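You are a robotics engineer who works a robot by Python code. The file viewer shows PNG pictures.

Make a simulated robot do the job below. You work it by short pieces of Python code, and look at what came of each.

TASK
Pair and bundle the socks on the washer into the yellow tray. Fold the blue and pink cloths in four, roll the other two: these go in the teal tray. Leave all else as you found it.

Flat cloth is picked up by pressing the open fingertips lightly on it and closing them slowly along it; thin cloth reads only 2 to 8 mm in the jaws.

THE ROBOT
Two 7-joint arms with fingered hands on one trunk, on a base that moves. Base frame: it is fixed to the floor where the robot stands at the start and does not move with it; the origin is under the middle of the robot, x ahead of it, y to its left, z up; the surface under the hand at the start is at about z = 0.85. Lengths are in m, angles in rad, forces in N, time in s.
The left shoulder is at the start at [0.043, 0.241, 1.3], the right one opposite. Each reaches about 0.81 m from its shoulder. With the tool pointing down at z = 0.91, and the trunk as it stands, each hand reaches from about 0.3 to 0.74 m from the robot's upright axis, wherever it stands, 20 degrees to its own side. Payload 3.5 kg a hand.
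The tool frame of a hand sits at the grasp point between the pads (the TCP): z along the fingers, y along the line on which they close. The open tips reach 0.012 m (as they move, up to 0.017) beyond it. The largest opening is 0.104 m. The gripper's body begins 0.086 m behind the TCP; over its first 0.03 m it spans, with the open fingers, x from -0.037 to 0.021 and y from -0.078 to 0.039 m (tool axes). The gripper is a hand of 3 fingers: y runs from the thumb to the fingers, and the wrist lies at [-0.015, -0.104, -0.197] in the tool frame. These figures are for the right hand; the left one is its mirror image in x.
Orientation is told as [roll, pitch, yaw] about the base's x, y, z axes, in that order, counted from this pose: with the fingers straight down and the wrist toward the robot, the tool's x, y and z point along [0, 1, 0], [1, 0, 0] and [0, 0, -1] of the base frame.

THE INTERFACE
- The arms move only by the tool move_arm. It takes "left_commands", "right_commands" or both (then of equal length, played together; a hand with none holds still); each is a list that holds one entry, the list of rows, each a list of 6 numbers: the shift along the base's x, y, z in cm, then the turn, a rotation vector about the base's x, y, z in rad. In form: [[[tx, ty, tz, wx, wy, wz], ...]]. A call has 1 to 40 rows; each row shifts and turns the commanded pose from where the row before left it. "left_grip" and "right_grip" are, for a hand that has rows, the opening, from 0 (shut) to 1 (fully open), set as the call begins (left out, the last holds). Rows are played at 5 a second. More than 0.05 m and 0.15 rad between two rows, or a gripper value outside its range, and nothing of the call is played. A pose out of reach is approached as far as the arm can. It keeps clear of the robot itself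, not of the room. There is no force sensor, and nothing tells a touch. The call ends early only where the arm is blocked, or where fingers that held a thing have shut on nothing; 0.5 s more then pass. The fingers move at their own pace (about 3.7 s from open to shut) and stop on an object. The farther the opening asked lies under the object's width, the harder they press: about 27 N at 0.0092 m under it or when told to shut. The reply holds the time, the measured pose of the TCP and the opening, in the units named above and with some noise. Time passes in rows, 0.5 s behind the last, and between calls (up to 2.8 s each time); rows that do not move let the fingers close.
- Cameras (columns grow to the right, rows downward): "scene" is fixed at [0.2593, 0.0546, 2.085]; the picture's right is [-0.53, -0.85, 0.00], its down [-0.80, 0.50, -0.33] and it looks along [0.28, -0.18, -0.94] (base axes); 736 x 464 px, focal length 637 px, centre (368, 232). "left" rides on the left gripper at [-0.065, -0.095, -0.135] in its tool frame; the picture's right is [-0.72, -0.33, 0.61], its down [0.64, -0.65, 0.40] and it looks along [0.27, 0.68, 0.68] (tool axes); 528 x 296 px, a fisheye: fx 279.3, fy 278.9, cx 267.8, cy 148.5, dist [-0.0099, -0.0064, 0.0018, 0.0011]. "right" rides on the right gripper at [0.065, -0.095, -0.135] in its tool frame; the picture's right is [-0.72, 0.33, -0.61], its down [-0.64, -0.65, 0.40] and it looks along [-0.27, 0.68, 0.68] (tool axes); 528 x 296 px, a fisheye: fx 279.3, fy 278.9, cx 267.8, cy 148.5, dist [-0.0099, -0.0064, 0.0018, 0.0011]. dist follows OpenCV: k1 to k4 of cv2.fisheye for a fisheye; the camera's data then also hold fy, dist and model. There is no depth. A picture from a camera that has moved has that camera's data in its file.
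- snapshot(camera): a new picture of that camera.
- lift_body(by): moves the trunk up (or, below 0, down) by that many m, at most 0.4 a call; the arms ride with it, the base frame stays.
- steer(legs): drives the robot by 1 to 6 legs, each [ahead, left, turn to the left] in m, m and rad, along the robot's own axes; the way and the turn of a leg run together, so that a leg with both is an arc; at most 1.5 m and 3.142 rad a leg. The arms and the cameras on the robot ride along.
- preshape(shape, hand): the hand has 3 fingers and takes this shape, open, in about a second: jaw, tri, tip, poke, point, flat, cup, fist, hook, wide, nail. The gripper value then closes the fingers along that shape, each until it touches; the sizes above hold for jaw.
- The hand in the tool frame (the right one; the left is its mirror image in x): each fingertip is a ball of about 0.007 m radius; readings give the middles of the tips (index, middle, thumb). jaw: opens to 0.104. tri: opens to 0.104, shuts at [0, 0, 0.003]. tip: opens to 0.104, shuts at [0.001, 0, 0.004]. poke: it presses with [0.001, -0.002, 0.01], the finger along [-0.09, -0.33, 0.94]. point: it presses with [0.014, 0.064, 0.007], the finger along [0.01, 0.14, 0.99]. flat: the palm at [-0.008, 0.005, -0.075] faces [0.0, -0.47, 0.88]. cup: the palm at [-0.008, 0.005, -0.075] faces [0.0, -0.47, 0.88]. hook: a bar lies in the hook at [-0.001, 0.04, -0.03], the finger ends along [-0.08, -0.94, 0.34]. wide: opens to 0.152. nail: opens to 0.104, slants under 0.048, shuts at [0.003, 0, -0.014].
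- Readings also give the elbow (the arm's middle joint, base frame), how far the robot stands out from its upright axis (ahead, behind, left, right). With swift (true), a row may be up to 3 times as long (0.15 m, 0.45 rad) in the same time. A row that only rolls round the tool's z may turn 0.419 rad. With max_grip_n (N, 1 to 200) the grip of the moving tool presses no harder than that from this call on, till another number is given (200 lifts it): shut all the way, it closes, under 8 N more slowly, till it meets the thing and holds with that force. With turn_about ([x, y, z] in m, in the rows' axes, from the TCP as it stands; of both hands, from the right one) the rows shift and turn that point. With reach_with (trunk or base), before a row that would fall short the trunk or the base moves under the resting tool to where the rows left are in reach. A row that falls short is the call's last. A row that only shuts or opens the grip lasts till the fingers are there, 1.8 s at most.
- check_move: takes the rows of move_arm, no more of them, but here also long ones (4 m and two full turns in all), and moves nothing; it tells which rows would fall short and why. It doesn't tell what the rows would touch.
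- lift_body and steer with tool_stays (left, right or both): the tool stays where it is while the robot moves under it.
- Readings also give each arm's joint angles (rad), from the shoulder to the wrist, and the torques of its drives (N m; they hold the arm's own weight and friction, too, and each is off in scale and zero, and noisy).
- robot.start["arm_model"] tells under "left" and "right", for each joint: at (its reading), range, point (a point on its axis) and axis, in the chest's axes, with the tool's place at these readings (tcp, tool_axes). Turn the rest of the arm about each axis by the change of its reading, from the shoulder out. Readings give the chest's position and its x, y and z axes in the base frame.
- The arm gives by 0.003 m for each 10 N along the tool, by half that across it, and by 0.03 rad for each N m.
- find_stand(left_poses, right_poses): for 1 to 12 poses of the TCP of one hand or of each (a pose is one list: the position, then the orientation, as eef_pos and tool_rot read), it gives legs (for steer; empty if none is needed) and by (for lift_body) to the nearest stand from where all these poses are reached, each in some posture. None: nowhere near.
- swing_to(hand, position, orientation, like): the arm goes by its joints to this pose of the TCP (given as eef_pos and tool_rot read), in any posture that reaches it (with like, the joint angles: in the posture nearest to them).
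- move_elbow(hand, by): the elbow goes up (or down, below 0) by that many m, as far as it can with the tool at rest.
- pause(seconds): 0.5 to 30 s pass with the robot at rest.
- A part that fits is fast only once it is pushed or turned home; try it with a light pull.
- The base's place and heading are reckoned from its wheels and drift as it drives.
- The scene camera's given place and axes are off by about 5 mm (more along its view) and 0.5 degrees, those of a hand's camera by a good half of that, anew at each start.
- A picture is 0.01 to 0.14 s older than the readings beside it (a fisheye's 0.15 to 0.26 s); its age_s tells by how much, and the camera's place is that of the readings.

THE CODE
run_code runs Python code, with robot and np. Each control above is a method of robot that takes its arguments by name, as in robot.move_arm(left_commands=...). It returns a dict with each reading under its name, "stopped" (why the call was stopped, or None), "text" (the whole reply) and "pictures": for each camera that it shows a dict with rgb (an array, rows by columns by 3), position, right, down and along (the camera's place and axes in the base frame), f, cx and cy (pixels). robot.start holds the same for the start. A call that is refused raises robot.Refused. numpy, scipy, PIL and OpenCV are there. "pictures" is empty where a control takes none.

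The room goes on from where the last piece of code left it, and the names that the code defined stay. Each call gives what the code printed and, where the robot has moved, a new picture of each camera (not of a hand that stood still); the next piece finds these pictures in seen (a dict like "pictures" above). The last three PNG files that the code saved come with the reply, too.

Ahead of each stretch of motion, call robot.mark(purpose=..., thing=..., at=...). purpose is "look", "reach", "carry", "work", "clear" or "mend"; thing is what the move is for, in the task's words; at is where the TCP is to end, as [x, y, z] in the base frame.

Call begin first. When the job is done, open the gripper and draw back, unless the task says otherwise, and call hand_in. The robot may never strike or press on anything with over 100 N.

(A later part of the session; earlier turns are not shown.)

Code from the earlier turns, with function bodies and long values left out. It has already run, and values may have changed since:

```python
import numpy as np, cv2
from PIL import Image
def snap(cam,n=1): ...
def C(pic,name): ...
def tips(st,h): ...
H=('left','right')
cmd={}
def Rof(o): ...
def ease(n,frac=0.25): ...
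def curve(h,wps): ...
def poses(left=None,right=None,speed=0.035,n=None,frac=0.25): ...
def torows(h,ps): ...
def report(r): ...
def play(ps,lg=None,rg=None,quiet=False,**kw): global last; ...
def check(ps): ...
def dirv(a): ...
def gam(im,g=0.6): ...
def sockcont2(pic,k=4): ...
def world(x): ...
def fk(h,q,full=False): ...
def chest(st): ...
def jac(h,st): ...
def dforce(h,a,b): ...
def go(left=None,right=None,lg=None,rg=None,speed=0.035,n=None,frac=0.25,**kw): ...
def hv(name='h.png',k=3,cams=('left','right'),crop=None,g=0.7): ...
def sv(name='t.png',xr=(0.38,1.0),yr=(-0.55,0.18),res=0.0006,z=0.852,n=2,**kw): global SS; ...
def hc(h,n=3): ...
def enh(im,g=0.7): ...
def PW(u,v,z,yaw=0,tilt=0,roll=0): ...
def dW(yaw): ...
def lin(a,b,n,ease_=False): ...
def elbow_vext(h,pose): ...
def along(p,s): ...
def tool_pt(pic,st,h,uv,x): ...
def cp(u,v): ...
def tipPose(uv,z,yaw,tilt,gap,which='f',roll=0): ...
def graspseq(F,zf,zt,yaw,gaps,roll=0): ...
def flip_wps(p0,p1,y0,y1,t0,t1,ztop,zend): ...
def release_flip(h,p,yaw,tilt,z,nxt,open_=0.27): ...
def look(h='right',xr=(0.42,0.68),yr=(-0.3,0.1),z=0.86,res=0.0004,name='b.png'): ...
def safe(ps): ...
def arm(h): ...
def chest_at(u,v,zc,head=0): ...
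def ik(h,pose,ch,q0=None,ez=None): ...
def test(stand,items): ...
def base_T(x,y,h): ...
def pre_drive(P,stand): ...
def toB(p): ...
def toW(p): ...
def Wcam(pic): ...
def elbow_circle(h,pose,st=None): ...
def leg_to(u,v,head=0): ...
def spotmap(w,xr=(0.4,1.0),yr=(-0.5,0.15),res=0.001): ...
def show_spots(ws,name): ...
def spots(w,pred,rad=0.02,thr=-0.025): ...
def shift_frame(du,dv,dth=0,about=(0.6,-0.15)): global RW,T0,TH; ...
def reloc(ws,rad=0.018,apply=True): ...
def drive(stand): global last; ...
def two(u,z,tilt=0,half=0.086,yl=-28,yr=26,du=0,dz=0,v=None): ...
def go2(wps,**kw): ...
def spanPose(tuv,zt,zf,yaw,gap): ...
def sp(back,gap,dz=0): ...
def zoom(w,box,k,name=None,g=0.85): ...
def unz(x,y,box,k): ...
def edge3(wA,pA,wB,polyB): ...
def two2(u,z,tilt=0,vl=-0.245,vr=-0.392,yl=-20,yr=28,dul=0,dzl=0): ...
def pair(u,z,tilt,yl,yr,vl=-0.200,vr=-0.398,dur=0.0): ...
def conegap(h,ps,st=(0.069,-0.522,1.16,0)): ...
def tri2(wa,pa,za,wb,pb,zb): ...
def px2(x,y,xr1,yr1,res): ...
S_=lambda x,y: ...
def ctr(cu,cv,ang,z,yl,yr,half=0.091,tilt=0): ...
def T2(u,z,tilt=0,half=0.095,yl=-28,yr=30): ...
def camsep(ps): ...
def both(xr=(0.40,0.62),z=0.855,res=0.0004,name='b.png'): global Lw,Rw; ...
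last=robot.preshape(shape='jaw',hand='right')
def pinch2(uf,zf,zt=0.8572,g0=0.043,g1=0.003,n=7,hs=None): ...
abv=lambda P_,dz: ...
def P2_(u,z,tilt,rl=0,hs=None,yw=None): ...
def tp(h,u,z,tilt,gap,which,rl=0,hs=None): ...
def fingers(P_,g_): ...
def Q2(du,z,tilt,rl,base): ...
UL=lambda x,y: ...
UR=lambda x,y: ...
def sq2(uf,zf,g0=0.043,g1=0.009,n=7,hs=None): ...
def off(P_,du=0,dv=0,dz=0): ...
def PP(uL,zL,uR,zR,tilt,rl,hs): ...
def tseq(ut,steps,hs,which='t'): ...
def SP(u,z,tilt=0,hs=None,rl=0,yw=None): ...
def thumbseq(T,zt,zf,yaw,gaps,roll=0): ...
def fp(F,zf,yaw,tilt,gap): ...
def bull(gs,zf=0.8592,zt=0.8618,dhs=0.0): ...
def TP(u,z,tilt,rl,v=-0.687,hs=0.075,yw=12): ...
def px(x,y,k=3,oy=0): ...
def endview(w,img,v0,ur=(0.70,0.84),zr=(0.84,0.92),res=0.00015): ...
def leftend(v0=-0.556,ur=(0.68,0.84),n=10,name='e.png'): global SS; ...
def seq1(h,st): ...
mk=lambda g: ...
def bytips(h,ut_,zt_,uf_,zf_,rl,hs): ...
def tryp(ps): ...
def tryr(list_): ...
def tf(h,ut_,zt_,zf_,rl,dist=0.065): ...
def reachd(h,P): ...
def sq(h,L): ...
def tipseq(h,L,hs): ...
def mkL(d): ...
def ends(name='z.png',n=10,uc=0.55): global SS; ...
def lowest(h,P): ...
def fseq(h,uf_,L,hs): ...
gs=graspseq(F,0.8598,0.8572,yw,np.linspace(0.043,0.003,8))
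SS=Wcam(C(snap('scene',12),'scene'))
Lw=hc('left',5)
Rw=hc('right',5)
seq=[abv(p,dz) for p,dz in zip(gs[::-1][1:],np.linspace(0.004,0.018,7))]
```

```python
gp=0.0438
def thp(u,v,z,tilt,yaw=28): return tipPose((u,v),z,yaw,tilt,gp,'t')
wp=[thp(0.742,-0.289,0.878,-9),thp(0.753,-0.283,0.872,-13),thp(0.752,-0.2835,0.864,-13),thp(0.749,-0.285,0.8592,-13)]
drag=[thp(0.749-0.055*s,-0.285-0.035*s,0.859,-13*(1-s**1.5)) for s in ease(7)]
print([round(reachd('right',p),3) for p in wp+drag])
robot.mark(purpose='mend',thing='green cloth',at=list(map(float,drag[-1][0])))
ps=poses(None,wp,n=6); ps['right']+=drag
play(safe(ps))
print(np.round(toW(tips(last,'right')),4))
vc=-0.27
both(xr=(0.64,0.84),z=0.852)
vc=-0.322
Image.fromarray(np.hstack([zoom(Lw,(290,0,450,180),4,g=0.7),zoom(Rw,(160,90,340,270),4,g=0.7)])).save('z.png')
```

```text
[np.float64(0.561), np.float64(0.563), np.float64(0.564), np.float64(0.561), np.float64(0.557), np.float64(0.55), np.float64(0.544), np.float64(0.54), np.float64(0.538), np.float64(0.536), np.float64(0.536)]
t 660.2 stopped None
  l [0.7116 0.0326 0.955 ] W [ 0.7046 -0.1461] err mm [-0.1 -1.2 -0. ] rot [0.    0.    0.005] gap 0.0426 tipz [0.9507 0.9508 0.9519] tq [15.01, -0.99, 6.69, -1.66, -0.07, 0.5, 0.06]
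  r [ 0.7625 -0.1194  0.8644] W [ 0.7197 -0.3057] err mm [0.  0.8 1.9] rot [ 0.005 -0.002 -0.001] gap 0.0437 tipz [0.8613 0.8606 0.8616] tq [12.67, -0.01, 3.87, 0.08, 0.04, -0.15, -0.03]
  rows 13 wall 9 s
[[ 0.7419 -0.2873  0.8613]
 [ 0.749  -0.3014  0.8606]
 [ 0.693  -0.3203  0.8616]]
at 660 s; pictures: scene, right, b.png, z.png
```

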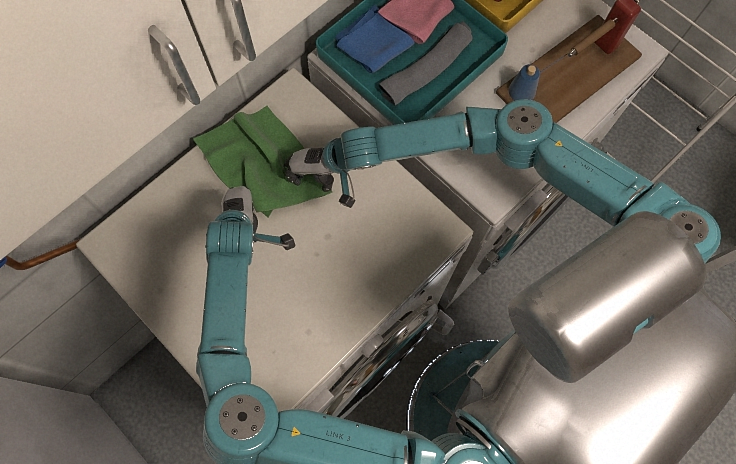

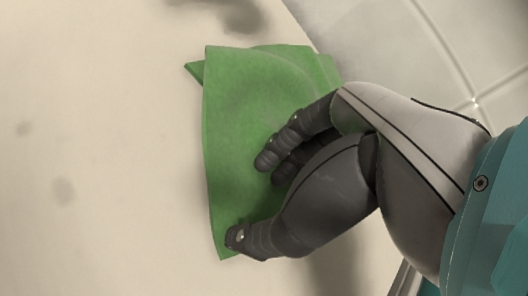

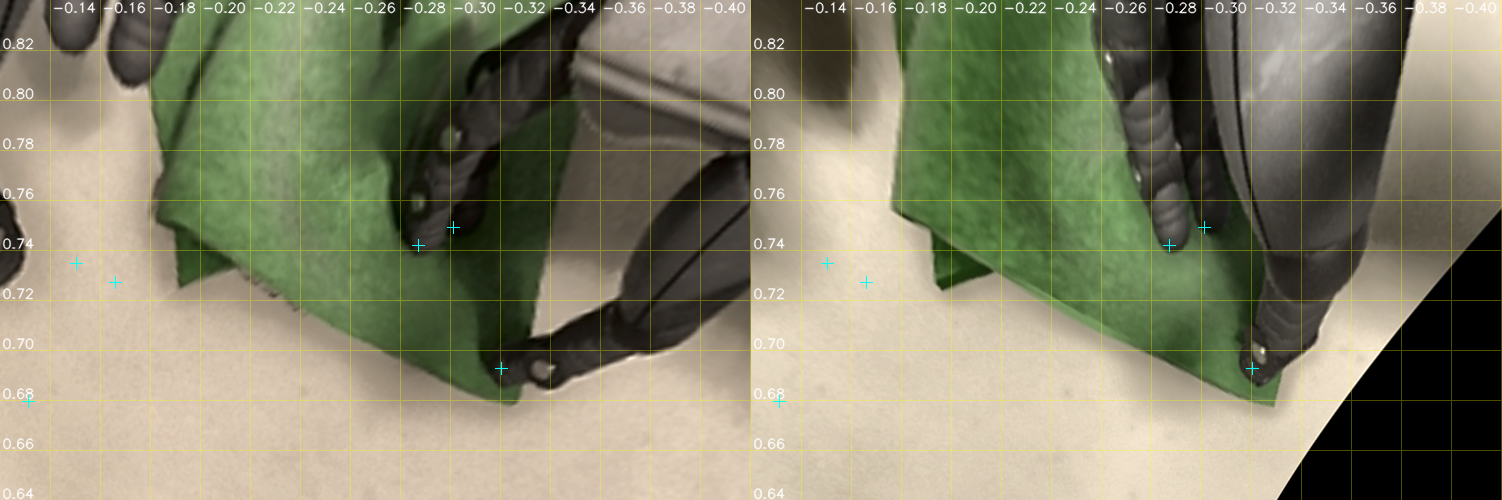

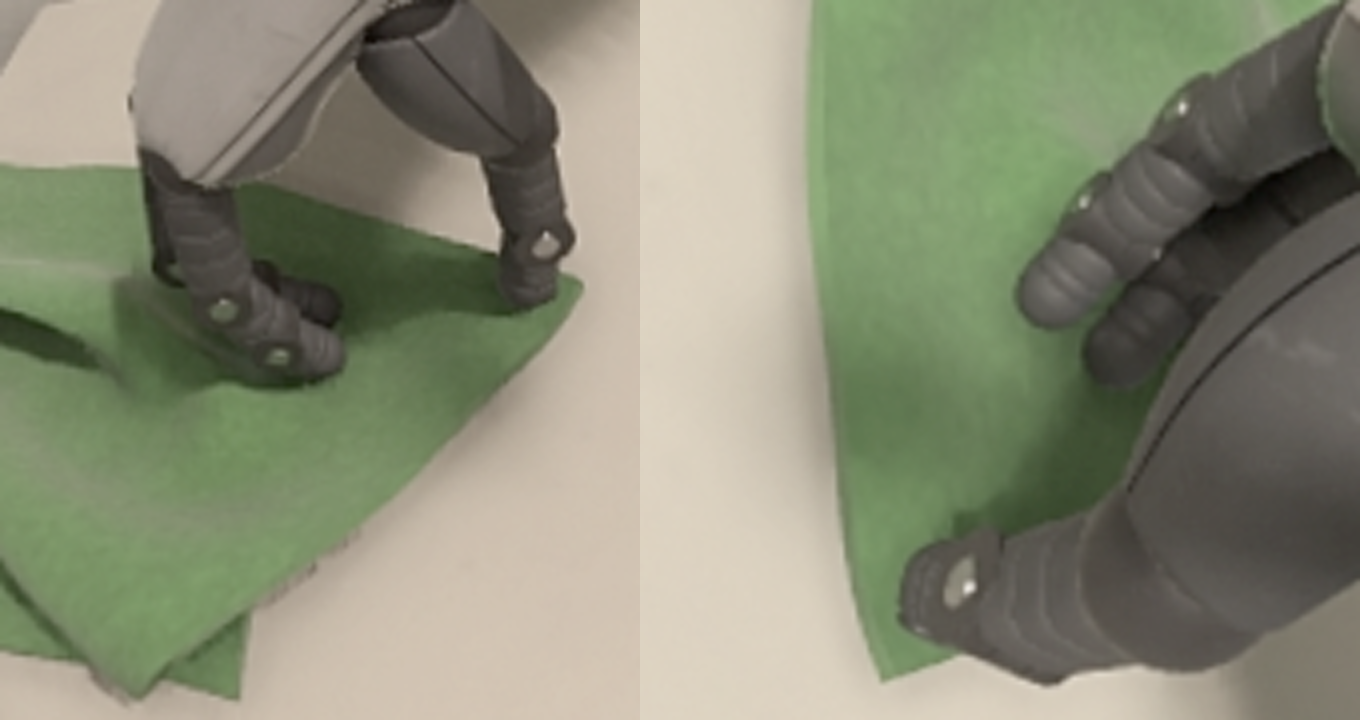

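```python
robot.mark(purpose='reach',thing='green cloth',at=list(map(float,cmd['right'][0])))
seq=thumbseq((0.694,-0.320),0.8598,0.8598,28,np.linspace(0.0385,0.006,8))
play({'right':seq+[seq[-1]]},rg=0,max_grip_n=14)
print(last['right_fingertips']); print(np.round(toW(tips(last,'right')),4))
Lw=hc('left',3); Rw=hc('right',3)
Image.fromarray(np.hstack([zoom(Lw,(290,0,450,180),4,g=0.7),zoom(Rw,(160,70,340,250),4,g=0.7)])).save('z.png')
```

```text
t 662.6 stopped None
  l [0.7114 0.0323 0.9552] W [ 0.7043 -0.1464] err mm [-0.3 -1.5  0.2] rot [0.    0.    0.005] gap 0.0426 tipz [0.9509 0.951  0.9521] tq [14.95, -0.77, 6.73, -1.83, -0.06, 0.54, 0.02]
  r [ 0.7483 -0.1321  0.8651] W [ 0.703  -0.3148] err mm [0.1 0.5 1.8] rot [ 0.004 -0.002 -0.001] gap 0.0 tipz [0.8601 0.8608 0.8609] tq [12.49, 0.05, 4.44, 0.07, -0.08, 0.06, -0.02]
  rows 9 wall 8 s
[[0.0062, 0.0041, 0.005], [-0.0109, 0.0058, 0.0043], [0.0004, -0.0118, 0.0042]]
[[ 0.7037 -0.3074  0.8601]
 [ 0.7132 -0.3217  0.8608]
 [ 0.6924 -0.32    0.8609]]
at 663 s; pictures: scene, right, z.png
```

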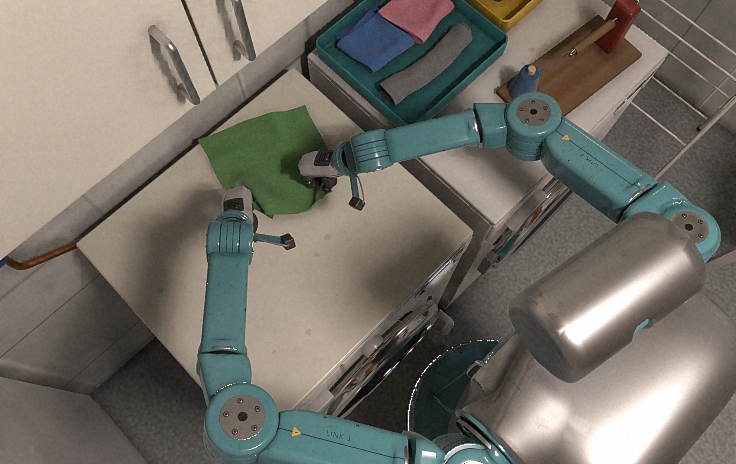

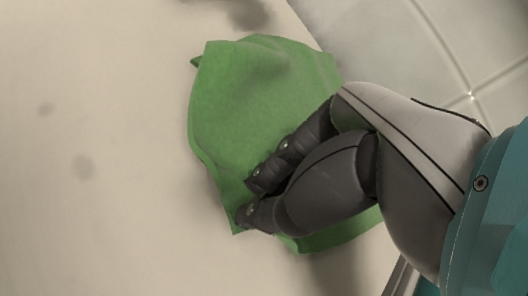

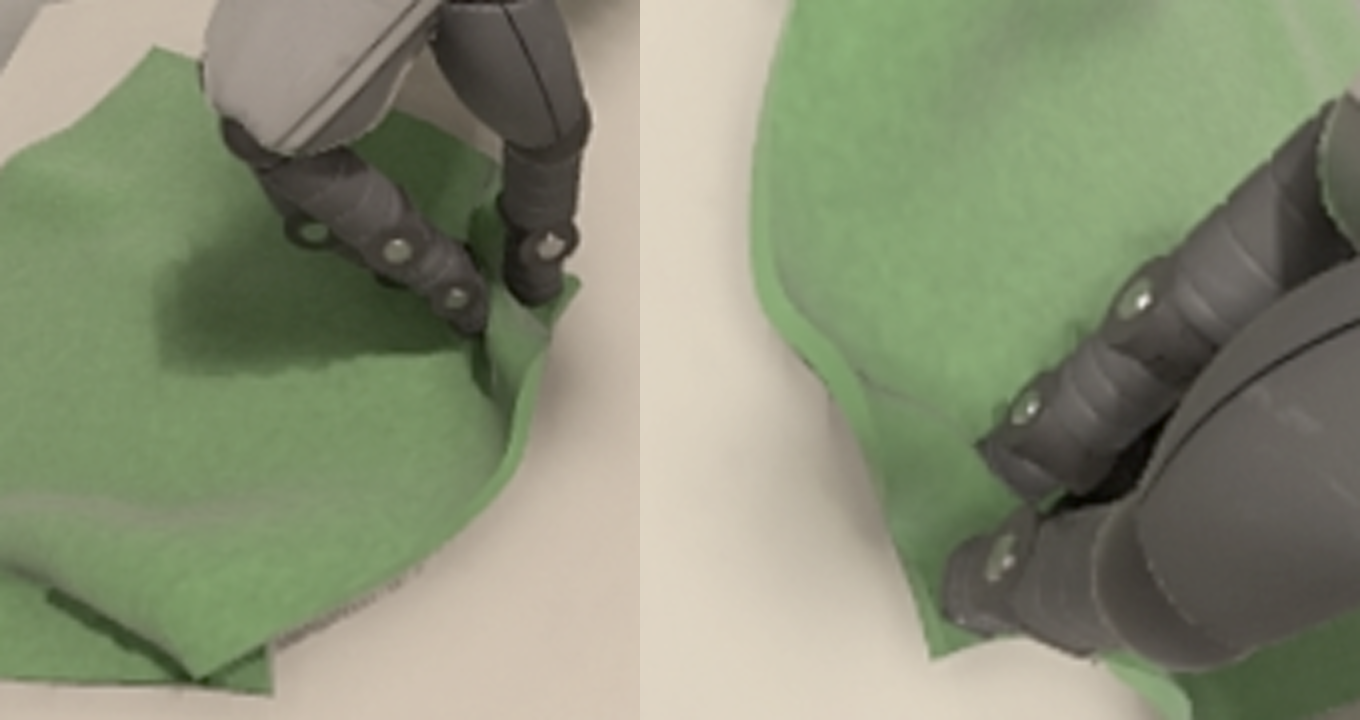

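```python
robot.mark(purpose='work',thing='green cloth',at=list(map(float,toB([0.655,-0.415,0.905]))))
wr=[PW(0.700,-0.320,0.880,28,0),PW(0.690,-0.350,0.915,28,0),PW(0.670,-0.395,0.92,28,0),PW(0.655,-0.415,0.905,28,0)]
wl=[PW(0.700,-0.14,0.957,-30,0,0),PW(0.69,-0.135,0.96,-30,0,0),PW(0.675,-0.13,0.96,-30,0,0),PW(0.665,-0.13,0.96,-30,0,0)]
play(safe(poses(None,wr,n=10)))
print(last['right_fingertips'])
sv('t.png',xr=(0.56,1.0),yr=(-0.50,-0.08),res=0.0005,z=0.853,n=4,grid=0.02)
Lw=hc('left',3); Rw=hc('right',3)
Image.fromarray(np.vstack([cv2.resize(enh(w['rgb']),None,fx=2,fy=2) for w in (Lw,Rw)])).save('h.png')
```

```text
t 665.0 stopped None
  l [0.7117 0.0325 0.9551] W [ 0.7047 -0.1462] err mm [-0.  -1.3  0.1] rot [0.    0.    0.005] gap 0.0426 tipz [0.9508 0.9509 0.952 ] tq [14.88, -0.74, 6.72, -1.76, -0.12, 0.52, 0.08]
  r [ 0.7241 -0.2405  0.9051] W [ 0.6548 -0.4149] err mm [-0.2  0.   0.1] rot [-0.002 -0.001 -0.   ] gap 0.0 tipz [0.9003 0.9008 0.9006] tq [13.26, 0.46, 6.48, -0.08, -0.25, 0.33, 0.03]
  rows 10 wall 8 s
[[0.0046, 0.005, 0.0048], [-0.0109, 0.0058, 0.0043], [0.0002, -0.0116, 0.0045]]
at 665 s; pictures: scene, right, t.png, h.png
```

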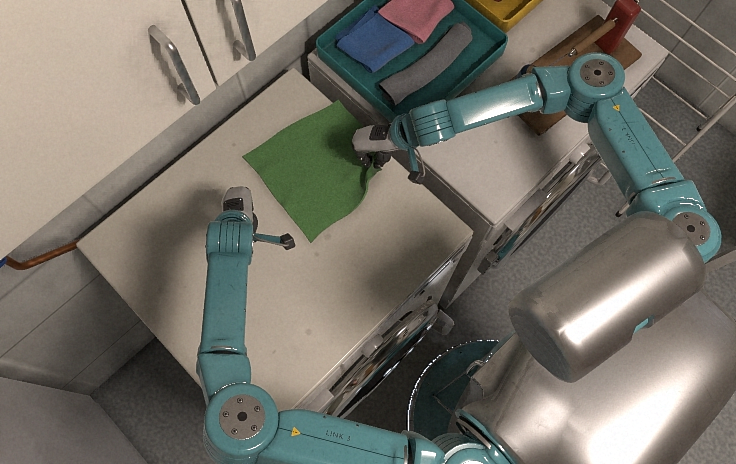

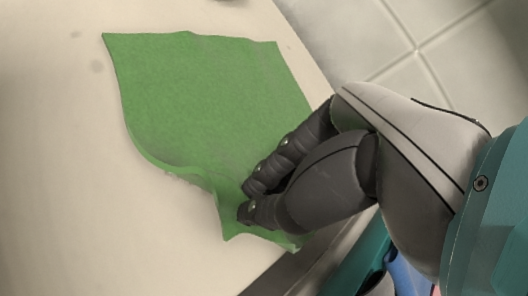

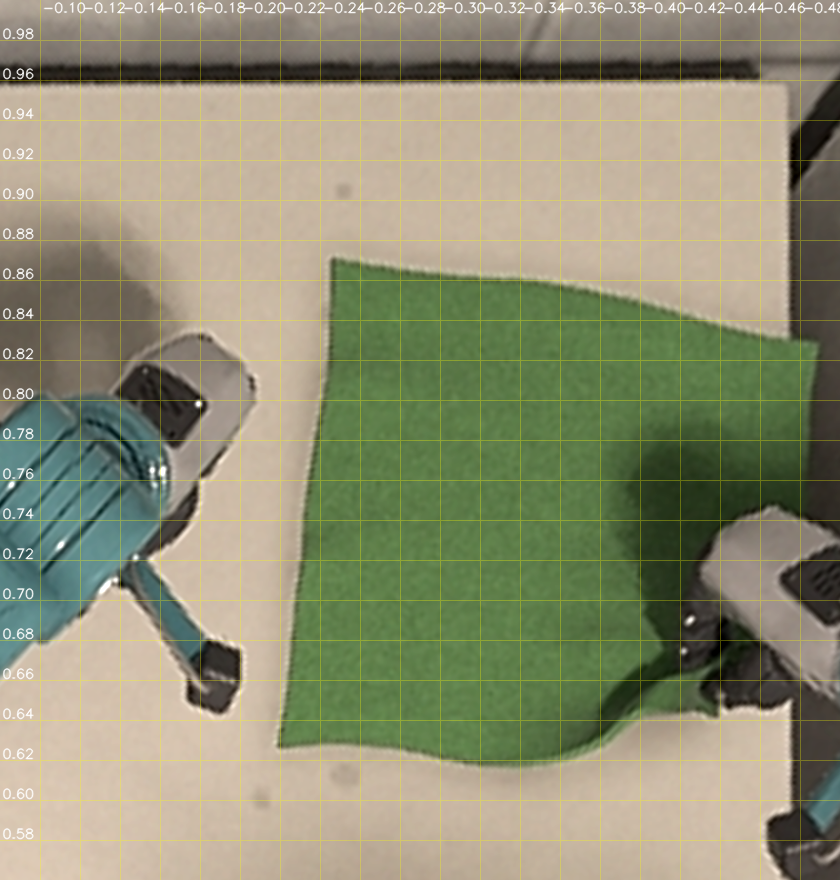

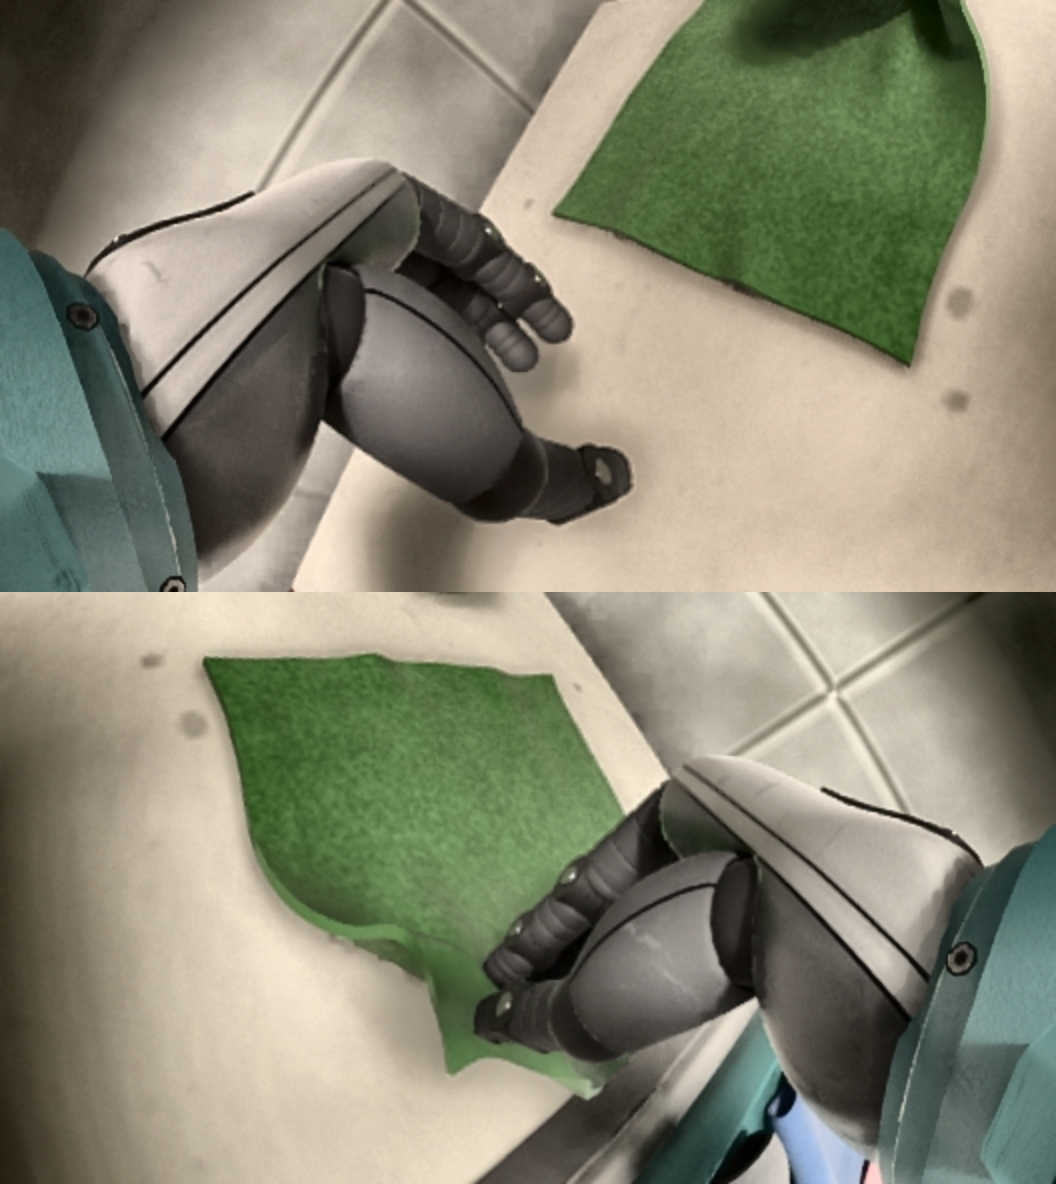

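```python
import linecache,re
ks=sorted([k for k in linecache.cache if re.fullmatch(r'code\d+',k)],key=lambda k:int(k[4:]))
print(len(ks),ks[:2],ks[-2:])
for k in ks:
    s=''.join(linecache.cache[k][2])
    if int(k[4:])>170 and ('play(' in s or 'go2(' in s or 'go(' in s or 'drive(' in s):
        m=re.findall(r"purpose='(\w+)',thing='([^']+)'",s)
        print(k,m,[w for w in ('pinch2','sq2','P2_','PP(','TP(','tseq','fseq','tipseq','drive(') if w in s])
```

```text
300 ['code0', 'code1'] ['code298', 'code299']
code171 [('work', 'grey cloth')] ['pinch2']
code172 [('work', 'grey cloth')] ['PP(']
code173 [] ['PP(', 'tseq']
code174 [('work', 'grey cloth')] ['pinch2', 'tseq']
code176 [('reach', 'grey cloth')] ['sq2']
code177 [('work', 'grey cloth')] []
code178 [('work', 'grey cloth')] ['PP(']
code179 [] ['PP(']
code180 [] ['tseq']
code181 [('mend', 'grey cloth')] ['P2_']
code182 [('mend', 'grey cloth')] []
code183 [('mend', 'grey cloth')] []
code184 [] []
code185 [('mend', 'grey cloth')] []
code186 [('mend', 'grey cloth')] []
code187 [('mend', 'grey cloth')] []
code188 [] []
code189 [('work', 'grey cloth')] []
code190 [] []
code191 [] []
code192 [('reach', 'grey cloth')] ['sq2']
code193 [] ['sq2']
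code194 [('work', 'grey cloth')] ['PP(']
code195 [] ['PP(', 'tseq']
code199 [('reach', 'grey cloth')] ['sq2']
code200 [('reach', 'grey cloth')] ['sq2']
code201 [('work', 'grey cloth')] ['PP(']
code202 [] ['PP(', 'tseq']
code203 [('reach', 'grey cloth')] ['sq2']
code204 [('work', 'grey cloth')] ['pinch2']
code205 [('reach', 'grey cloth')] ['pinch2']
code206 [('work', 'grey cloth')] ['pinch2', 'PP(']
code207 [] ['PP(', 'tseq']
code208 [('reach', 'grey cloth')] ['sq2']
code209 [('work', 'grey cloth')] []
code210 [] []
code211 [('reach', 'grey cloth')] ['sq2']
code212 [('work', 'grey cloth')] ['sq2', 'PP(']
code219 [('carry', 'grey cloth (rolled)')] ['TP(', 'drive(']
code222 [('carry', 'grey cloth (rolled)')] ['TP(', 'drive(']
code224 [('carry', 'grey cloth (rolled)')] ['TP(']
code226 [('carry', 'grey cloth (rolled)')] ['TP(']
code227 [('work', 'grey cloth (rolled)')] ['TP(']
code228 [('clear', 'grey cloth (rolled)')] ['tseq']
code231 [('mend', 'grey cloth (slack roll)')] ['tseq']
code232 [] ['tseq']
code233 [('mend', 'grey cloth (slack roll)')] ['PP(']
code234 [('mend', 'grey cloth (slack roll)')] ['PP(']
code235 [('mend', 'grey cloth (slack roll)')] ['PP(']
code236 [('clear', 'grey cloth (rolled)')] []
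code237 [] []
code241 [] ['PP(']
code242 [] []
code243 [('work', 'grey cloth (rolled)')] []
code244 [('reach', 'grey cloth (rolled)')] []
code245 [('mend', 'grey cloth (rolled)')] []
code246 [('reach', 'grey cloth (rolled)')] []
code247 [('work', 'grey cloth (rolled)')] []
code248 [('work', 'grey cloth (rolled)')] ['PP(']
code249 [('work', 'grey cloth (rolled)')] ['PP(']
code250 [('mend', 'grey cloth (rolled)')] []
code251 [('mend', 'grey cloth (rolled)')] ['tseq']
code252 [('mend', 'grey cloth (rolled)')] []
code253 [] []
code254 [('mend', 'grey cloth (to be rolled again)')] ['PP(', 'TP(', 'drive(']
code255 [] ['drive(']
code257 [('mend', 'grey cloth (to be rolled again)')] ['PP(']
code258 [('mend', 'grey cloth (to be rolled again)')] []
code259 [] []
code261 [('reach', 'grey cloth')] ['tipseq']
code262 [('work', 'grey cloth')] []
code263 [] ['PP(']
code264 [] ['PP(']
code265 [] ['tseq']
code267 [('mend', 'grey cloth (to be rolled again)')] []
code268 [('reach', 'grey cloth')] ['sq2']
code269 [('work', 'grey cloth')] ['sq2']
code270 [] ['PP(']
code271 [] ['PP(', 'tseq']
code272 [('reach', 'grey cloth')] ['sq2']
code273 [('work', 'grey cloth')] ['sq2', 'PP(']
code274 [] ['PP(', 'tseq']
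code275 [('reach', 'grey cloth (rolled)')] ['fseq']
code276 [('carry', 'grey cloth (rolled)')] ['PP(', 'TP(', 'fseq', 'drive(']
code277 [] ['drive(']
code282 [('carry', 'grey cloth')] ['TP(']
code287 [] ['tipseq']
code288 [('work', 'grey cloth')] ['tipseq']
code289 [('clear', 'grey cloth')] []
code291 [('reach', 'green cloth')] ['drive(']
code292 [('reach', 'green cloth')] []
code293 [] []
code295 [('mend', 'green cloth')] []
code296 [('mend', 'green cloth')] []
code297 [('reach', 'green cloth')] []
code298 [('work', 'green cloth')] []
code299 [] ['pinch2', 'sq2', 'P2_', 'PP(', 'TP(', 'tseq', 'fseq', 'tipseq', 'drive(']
at 665 s; pictures: none, as the robot has not moved
```

```python
Fr=(0.659,-0.416)
dn=[tipPose(Fr,z,28,0,0.002) for z in (0.895,0.885,0.874,0.866,0.8625)]
gaps=np.linspace(0.007,0.043,8)
op=[tipPose(Fr,0.8615,y,np.degrees(np.arcsin(dz/(g+0.014))),g) for g,y,dz in zip(gaps,np.linspace(28,22,8),np.linspace(0.002,0.008,8))]
gl=graspseq((0.662,-0.278),0.8598,0.8572,-18,np.linspace(0.043,0.003,8))
gr=graspseq((0.648,-0.413),0.8598,0.8572,6,np.linspace(0.043,0.003,8))
pl=poses([off(gl[0],0.01,0.06,0.075),abv(gl[0],0.03)],None,n=13)['left']
robot.mark(purpose='work',thing='green cloth',at=list(map(float,op[-1][0])))
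ps={'left':pl[:5],'right':dn}; play(safe(ps),quiet=True)
ps={'left':pl[5:],'right':op}; print(camsep(ps)); play(safe(ps),rg=0.415,max_grip_n=20)
robot.mark(purpose='reach',thing='green cloth',at=list(map(float,gr[0][0])))
ps=poses([abv(gl[0],0.022),abv(gl[0],0.015)],[abv(op[-1],0.010),abv(gr[0],0.015)],n=5); print(camsep(ps)); play(safe(ps))
vc=-0.345
both(xr=(0.56,0.74),z=0.852)
sv('t.png',xr=(0.56,0.92),yr=(-0.50,-0.18),res=0.0005,z=0.853,n=4,grid=0.02)
```

```text
0.09698291140253511
t 668.6 stopped None
  l [ 0.6708 -0.1041  0.8921] W [ 0.6339 -0.27  ] err mm [-0.7 -1.   0.1] rot [ 0.     0.001 -0.001] gap 0.0426 tipz [0.8891 0.8892 0.8877] tq [13.48, -0.24, 6.82, -1.12, -0.59, 0.09, 0.09]
  r [ 0.7062 -0.2564  0.869 ] W [ 0.6338 -0.4264] err mm [0.5 0.1 0. ] rot [ 0.002 -0.008  0.001] gap 0.0441 tipz [0.8604 0.8615 0.8699] tq [13.18, 0.08, 6.24, -0.14, -0.13, 0.17, -0.03]
  rows 8 wall 7 s
0.06249266663062951
t 669.9 stopped None
  l [ 0.6709 -0.1043  0.8768] W [ 0.6339 -0.2702] err mm [-0.6 -1.2 -0.2] rot [-0.    -0.001 -0.001] gap 0.0426 tipz [0.8739 0.8739 0.8723] tq [14.19, -0.11, 6.7, -1.04, -0.47, 0.07, 0.04]
  r [ 0.6905 -0.249   0.8765] W [ 0.6202 -0.4156] err mm [ 0.6  0.5 -0.5] rot [-0.001  0.002 -0.001] gap 0.0438 tipz [0.8731 0.8732 0.8721] tq [12.67, -0.21, 6.05, 0.3, -0.59, -0.02, 0.05]
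  rows 5 wall 2 s
at 670 s; pictures: scene, right, left, b.png, t.png
```

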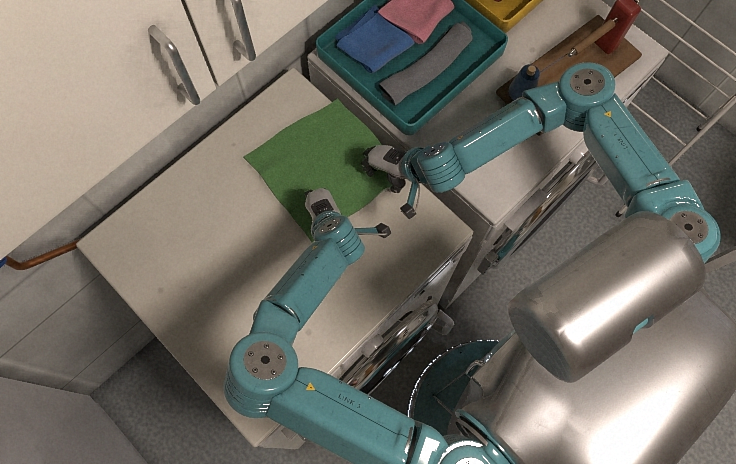

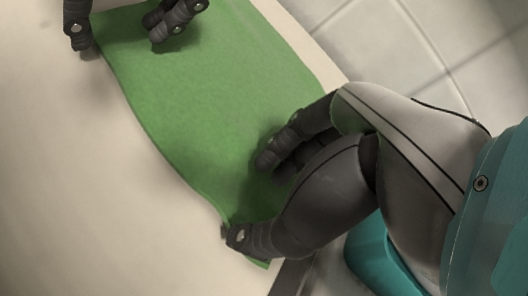

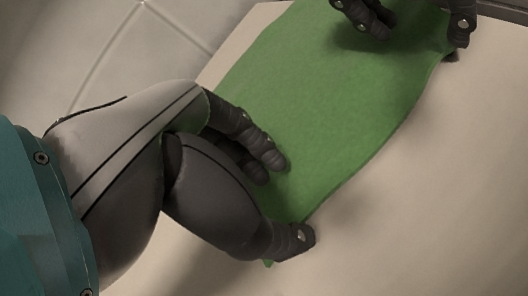

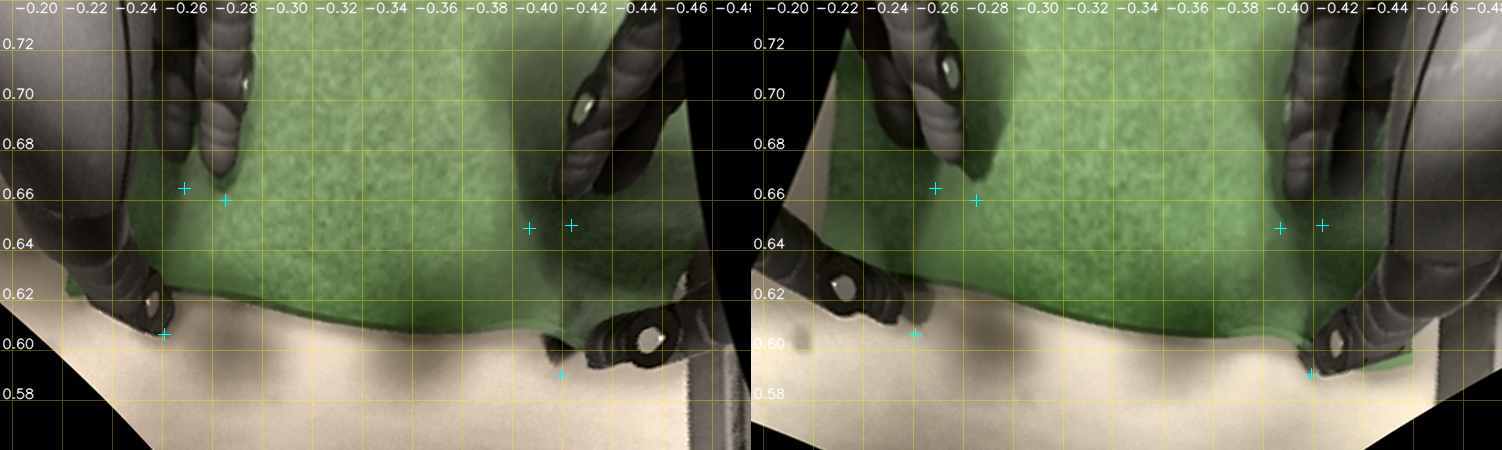

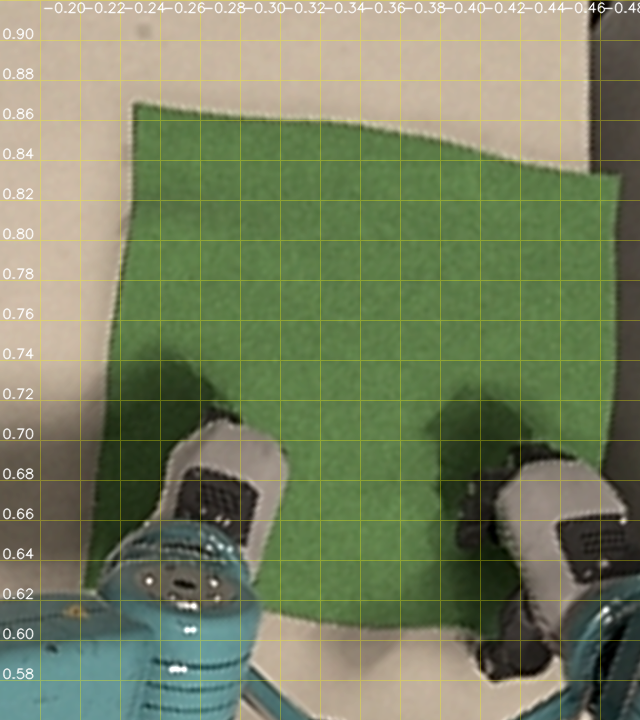

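```python
gl=graspseq((0.664,-0.279),0.8594,0.8572,-18,np.linspace(0.043,0.003,8))
gr=graspseq((0.6465,-0.413),0.8594,0.8572,6,np.linspace(0.043,0.003,8))
ps={'left':lin(cmd['left'],gl[0],3,True),'right':lin(cmd['right'],gr[0],3,True)}
play(safe(ps),quiet=True)
for h in H: print(np.round(toW(tips(last,h)),4))
ps={'left':gl[1:]+[gl[-1]],'right':gr[1:]+[gr[-1]]}; print(camsep(ps))
play(safe(ps),lg=0,rg=0,max_grip_n=12)
print(last['left_fingertips'],last['right_fingertips'])
Lw=hc('left',3); Rw=hc('right',3)
Image.fromarray(np.vstack([cv2.resize(enh(w['rgb']),None,fx=2,fy=2) for w in (Lw,Rw)])).save('h.png')
```

```text
[[ 0.6626 -0.2862  0.8599]
 [ 0.6672 -0.2695  0.86  ]
 [ 0.609  -0.2619  0.8587]]
[[ 0.6461 -0.4069  0.8601]
 [ 0.649  -0.4234  0.86  ]
 [ 0.5891 -0.4189  0.8588]]
0.05763212058434663
t 673.0 stopped None
  l [ 0.693  -0.1071  0.8648] W [ 0.6548 -0.278 ] err mm [-0.3 -1.8  3. ] rot [-0.002 -0.001 -0.004] gap 0.0 tipz [0.8602 0.8603 0.8581] tq [11.86, 0.43, 3.87, -0.68, 0.05, -0.08, -0.06]
  r [ 0.707  -0.242   0.8648] W [ 0.6379 -0.4125] err mm [-0.1  1.4  3. ] rot [ 0.003 -0.002  0.006] gap 0.0 tipz [0.8618 0.8603 0.859 ] tq [9.98, 0.92, 4.18, 0.06, -0.03, -0.37, 0.01]
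  rows 8 wall 10 s
[[-0.0078, 0.005, 0.0053], [0.0111, 0.0037, 0.005], [0.0001, -0.0108, 0.0053]] [[0.0069, 0.0079, 0.0041], [-0.0114, 0.0053, 0.0052], [0.0004, -0.0126, 0.0042]]
at 673 s; pictures: scene, right, left, h.png
```

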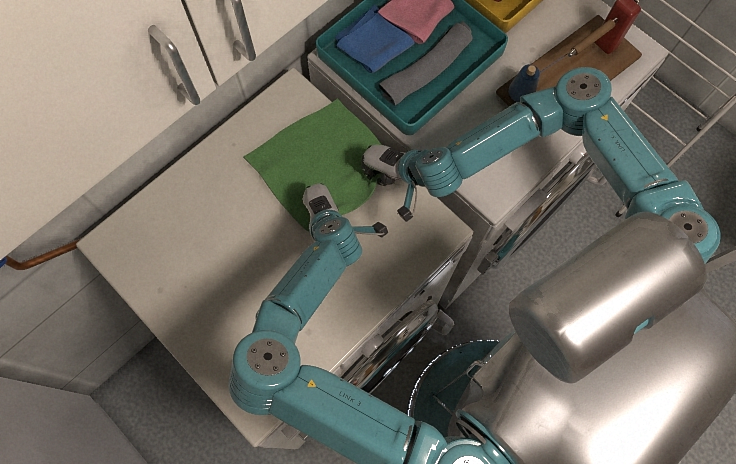

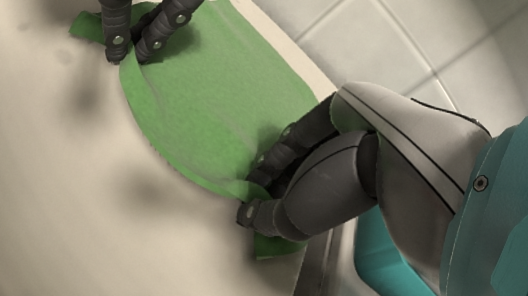

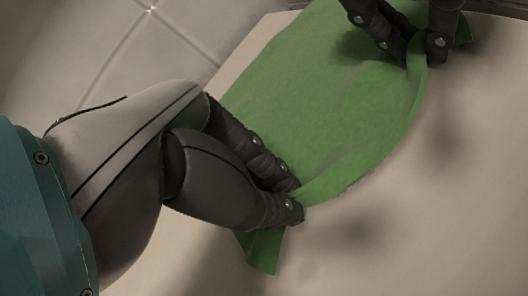

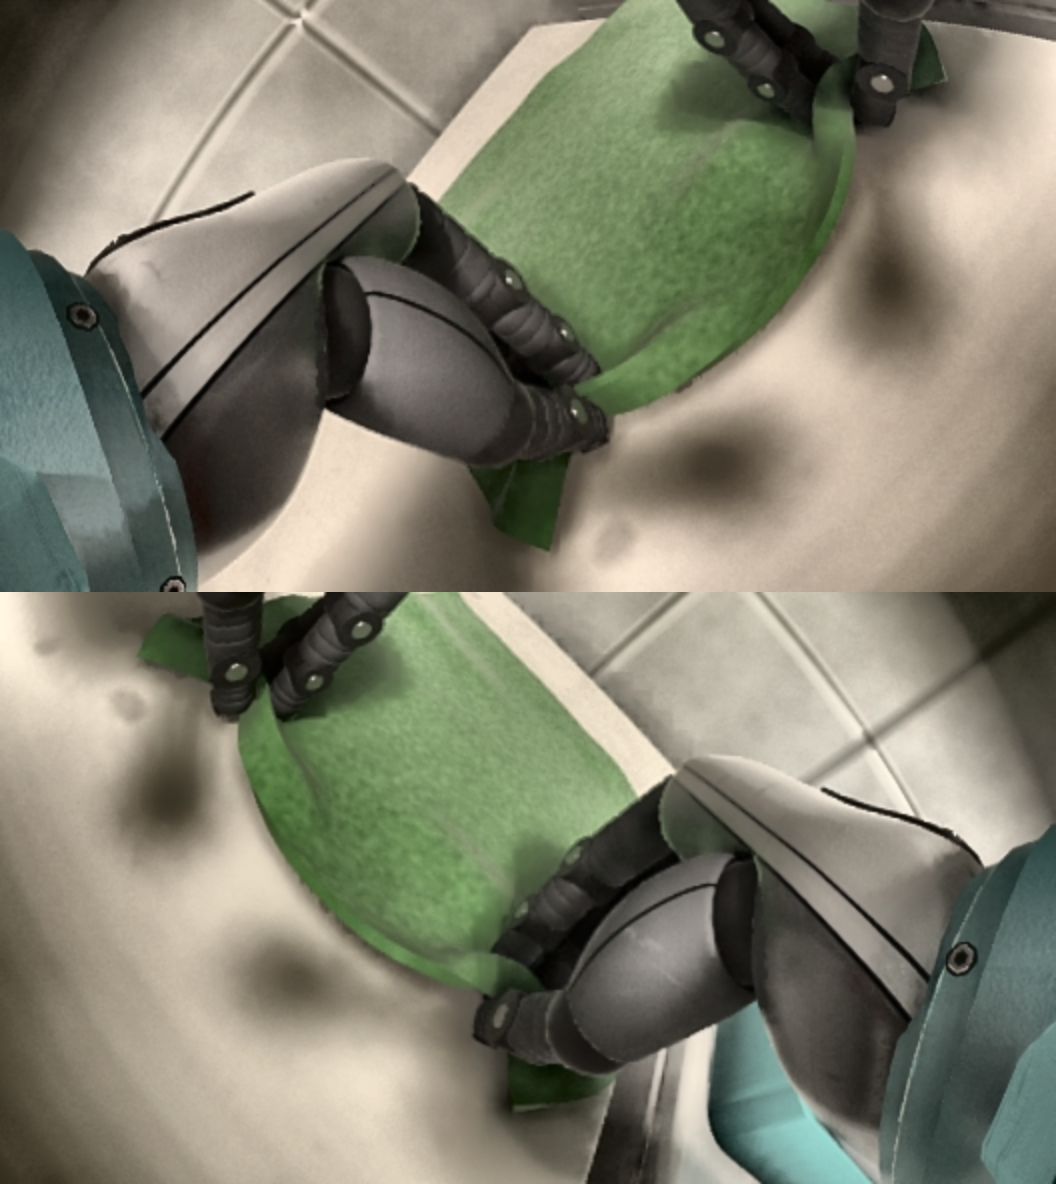

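```python
vc=-0.333; HS=0.068
w0=(off(cmd['left'],-0.004,0.001,0.009),off(cmd['right'],-0.002,0.001,0.009))
w1=(PW(0.595,vc+HS-0.002,0.876,-14,-3,0),PW(0.590,vc-HS-0.002,0.876,10,-3,0))
wp=[w0,w1,P2_(0.52,0.876,-3,0),P2_(0.474,0.876,0,1)]
ps=poses([w[0] for w in wp],[w[1] for w in wp],n=11); print(camsep(ps))
robot.mark(purpose='work',thing='green cloth',at=list(map(float,(wp[-1][0][0]+wp[-1][1][0])/2)))
play(safe(ps))
sv('t.png',xr=(0.40,0.76),yr=(-0.50,-0.18),res=0.0005,z=0.853,n=3,grid=0.02)
wp=[P2_(0.478,0.888,8,3),P2_(0.498,0.896,22,6),P2_(0.519,0.884,38,9)]
ps=poses([w[0] for w in wp],[w[1] for w in wp],n=9); print(camsep(ps))
play(safe(ps))
print(last['left_fingertips'],last['right_fingertips'])
Lw=hc('left',3); Rw=hc('right',3)
Image.fromarray(np.vstack([cv2.resize(enh(w['rgb']),None,fx=2,fy=2) for w in (Lw,Rw)])).save('h.png')
ends(uc=0.52)
```

```text
0.050636872042407036
t 675.7 stopped None
  l [ 0.5137 -0.136   0.8761] W [ 0.4736 -0.2654] err mm [-0.3 -0.5  0.1] rot [-0.002 -0.002 -0.   ] gap 0.0 tipz [0.8706 0.8719 0.8724] tq [10.58, 0.3, 5.04, 0.62, -0.67, -0.19, 0.07]
  r [ 0.5455 -0.2679  0.8761] W [ 0.4747 -0.4011] err mm [0.7 0.  0.1] rot [ 0.001 -0.002 -0.002] gap 0.0 tipz [0.872  0.8709 0.8725] tq [9.74, -0.23, 5.19, 0.62, -0.44, -0.03, -0.01]
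  rows 11 wall 11 s
0.046111132522954255
t 677.9 stopped None
  l [ 0.5573 -0.126   0.8838] W [ 0.5184 -0.2656] err mm [-0.5 -0.7 -0.2] rot [ 0.    -0.003  0.002] gap 0.0 tipz [0.8769 0.877  0.8868] tq [13.57, 0.28, 6.66, -1.06, 0.16, 0.02, -0.04]
  r [ 0.5886 -0.2575  0.8844] W [ 0.519  -0.4008] err mm [-0.   0.2  0.4] rot [ 0.001 -0.002  0.002] gap 0.0 tipz [0.8792 0.8781 0.8886] tq [12.75, -0.45, 6.02, -0.03, 0.03, 0.11, -0.04]
  rows 9 wall 9 s
[[-0.0046, 0.005, 0.0056], [0.0108, 0.0039, 0.004], [0.0012, -0.0098, 0.0037]] [[0.0047, 0.0046, 0.0038], [-0.0111, 0.0032, 0.0038], [-0.0012, -0.0116, 0.0036]]
at 678 s; pictures: scene, right, left, t.png, h.png, z.png
```

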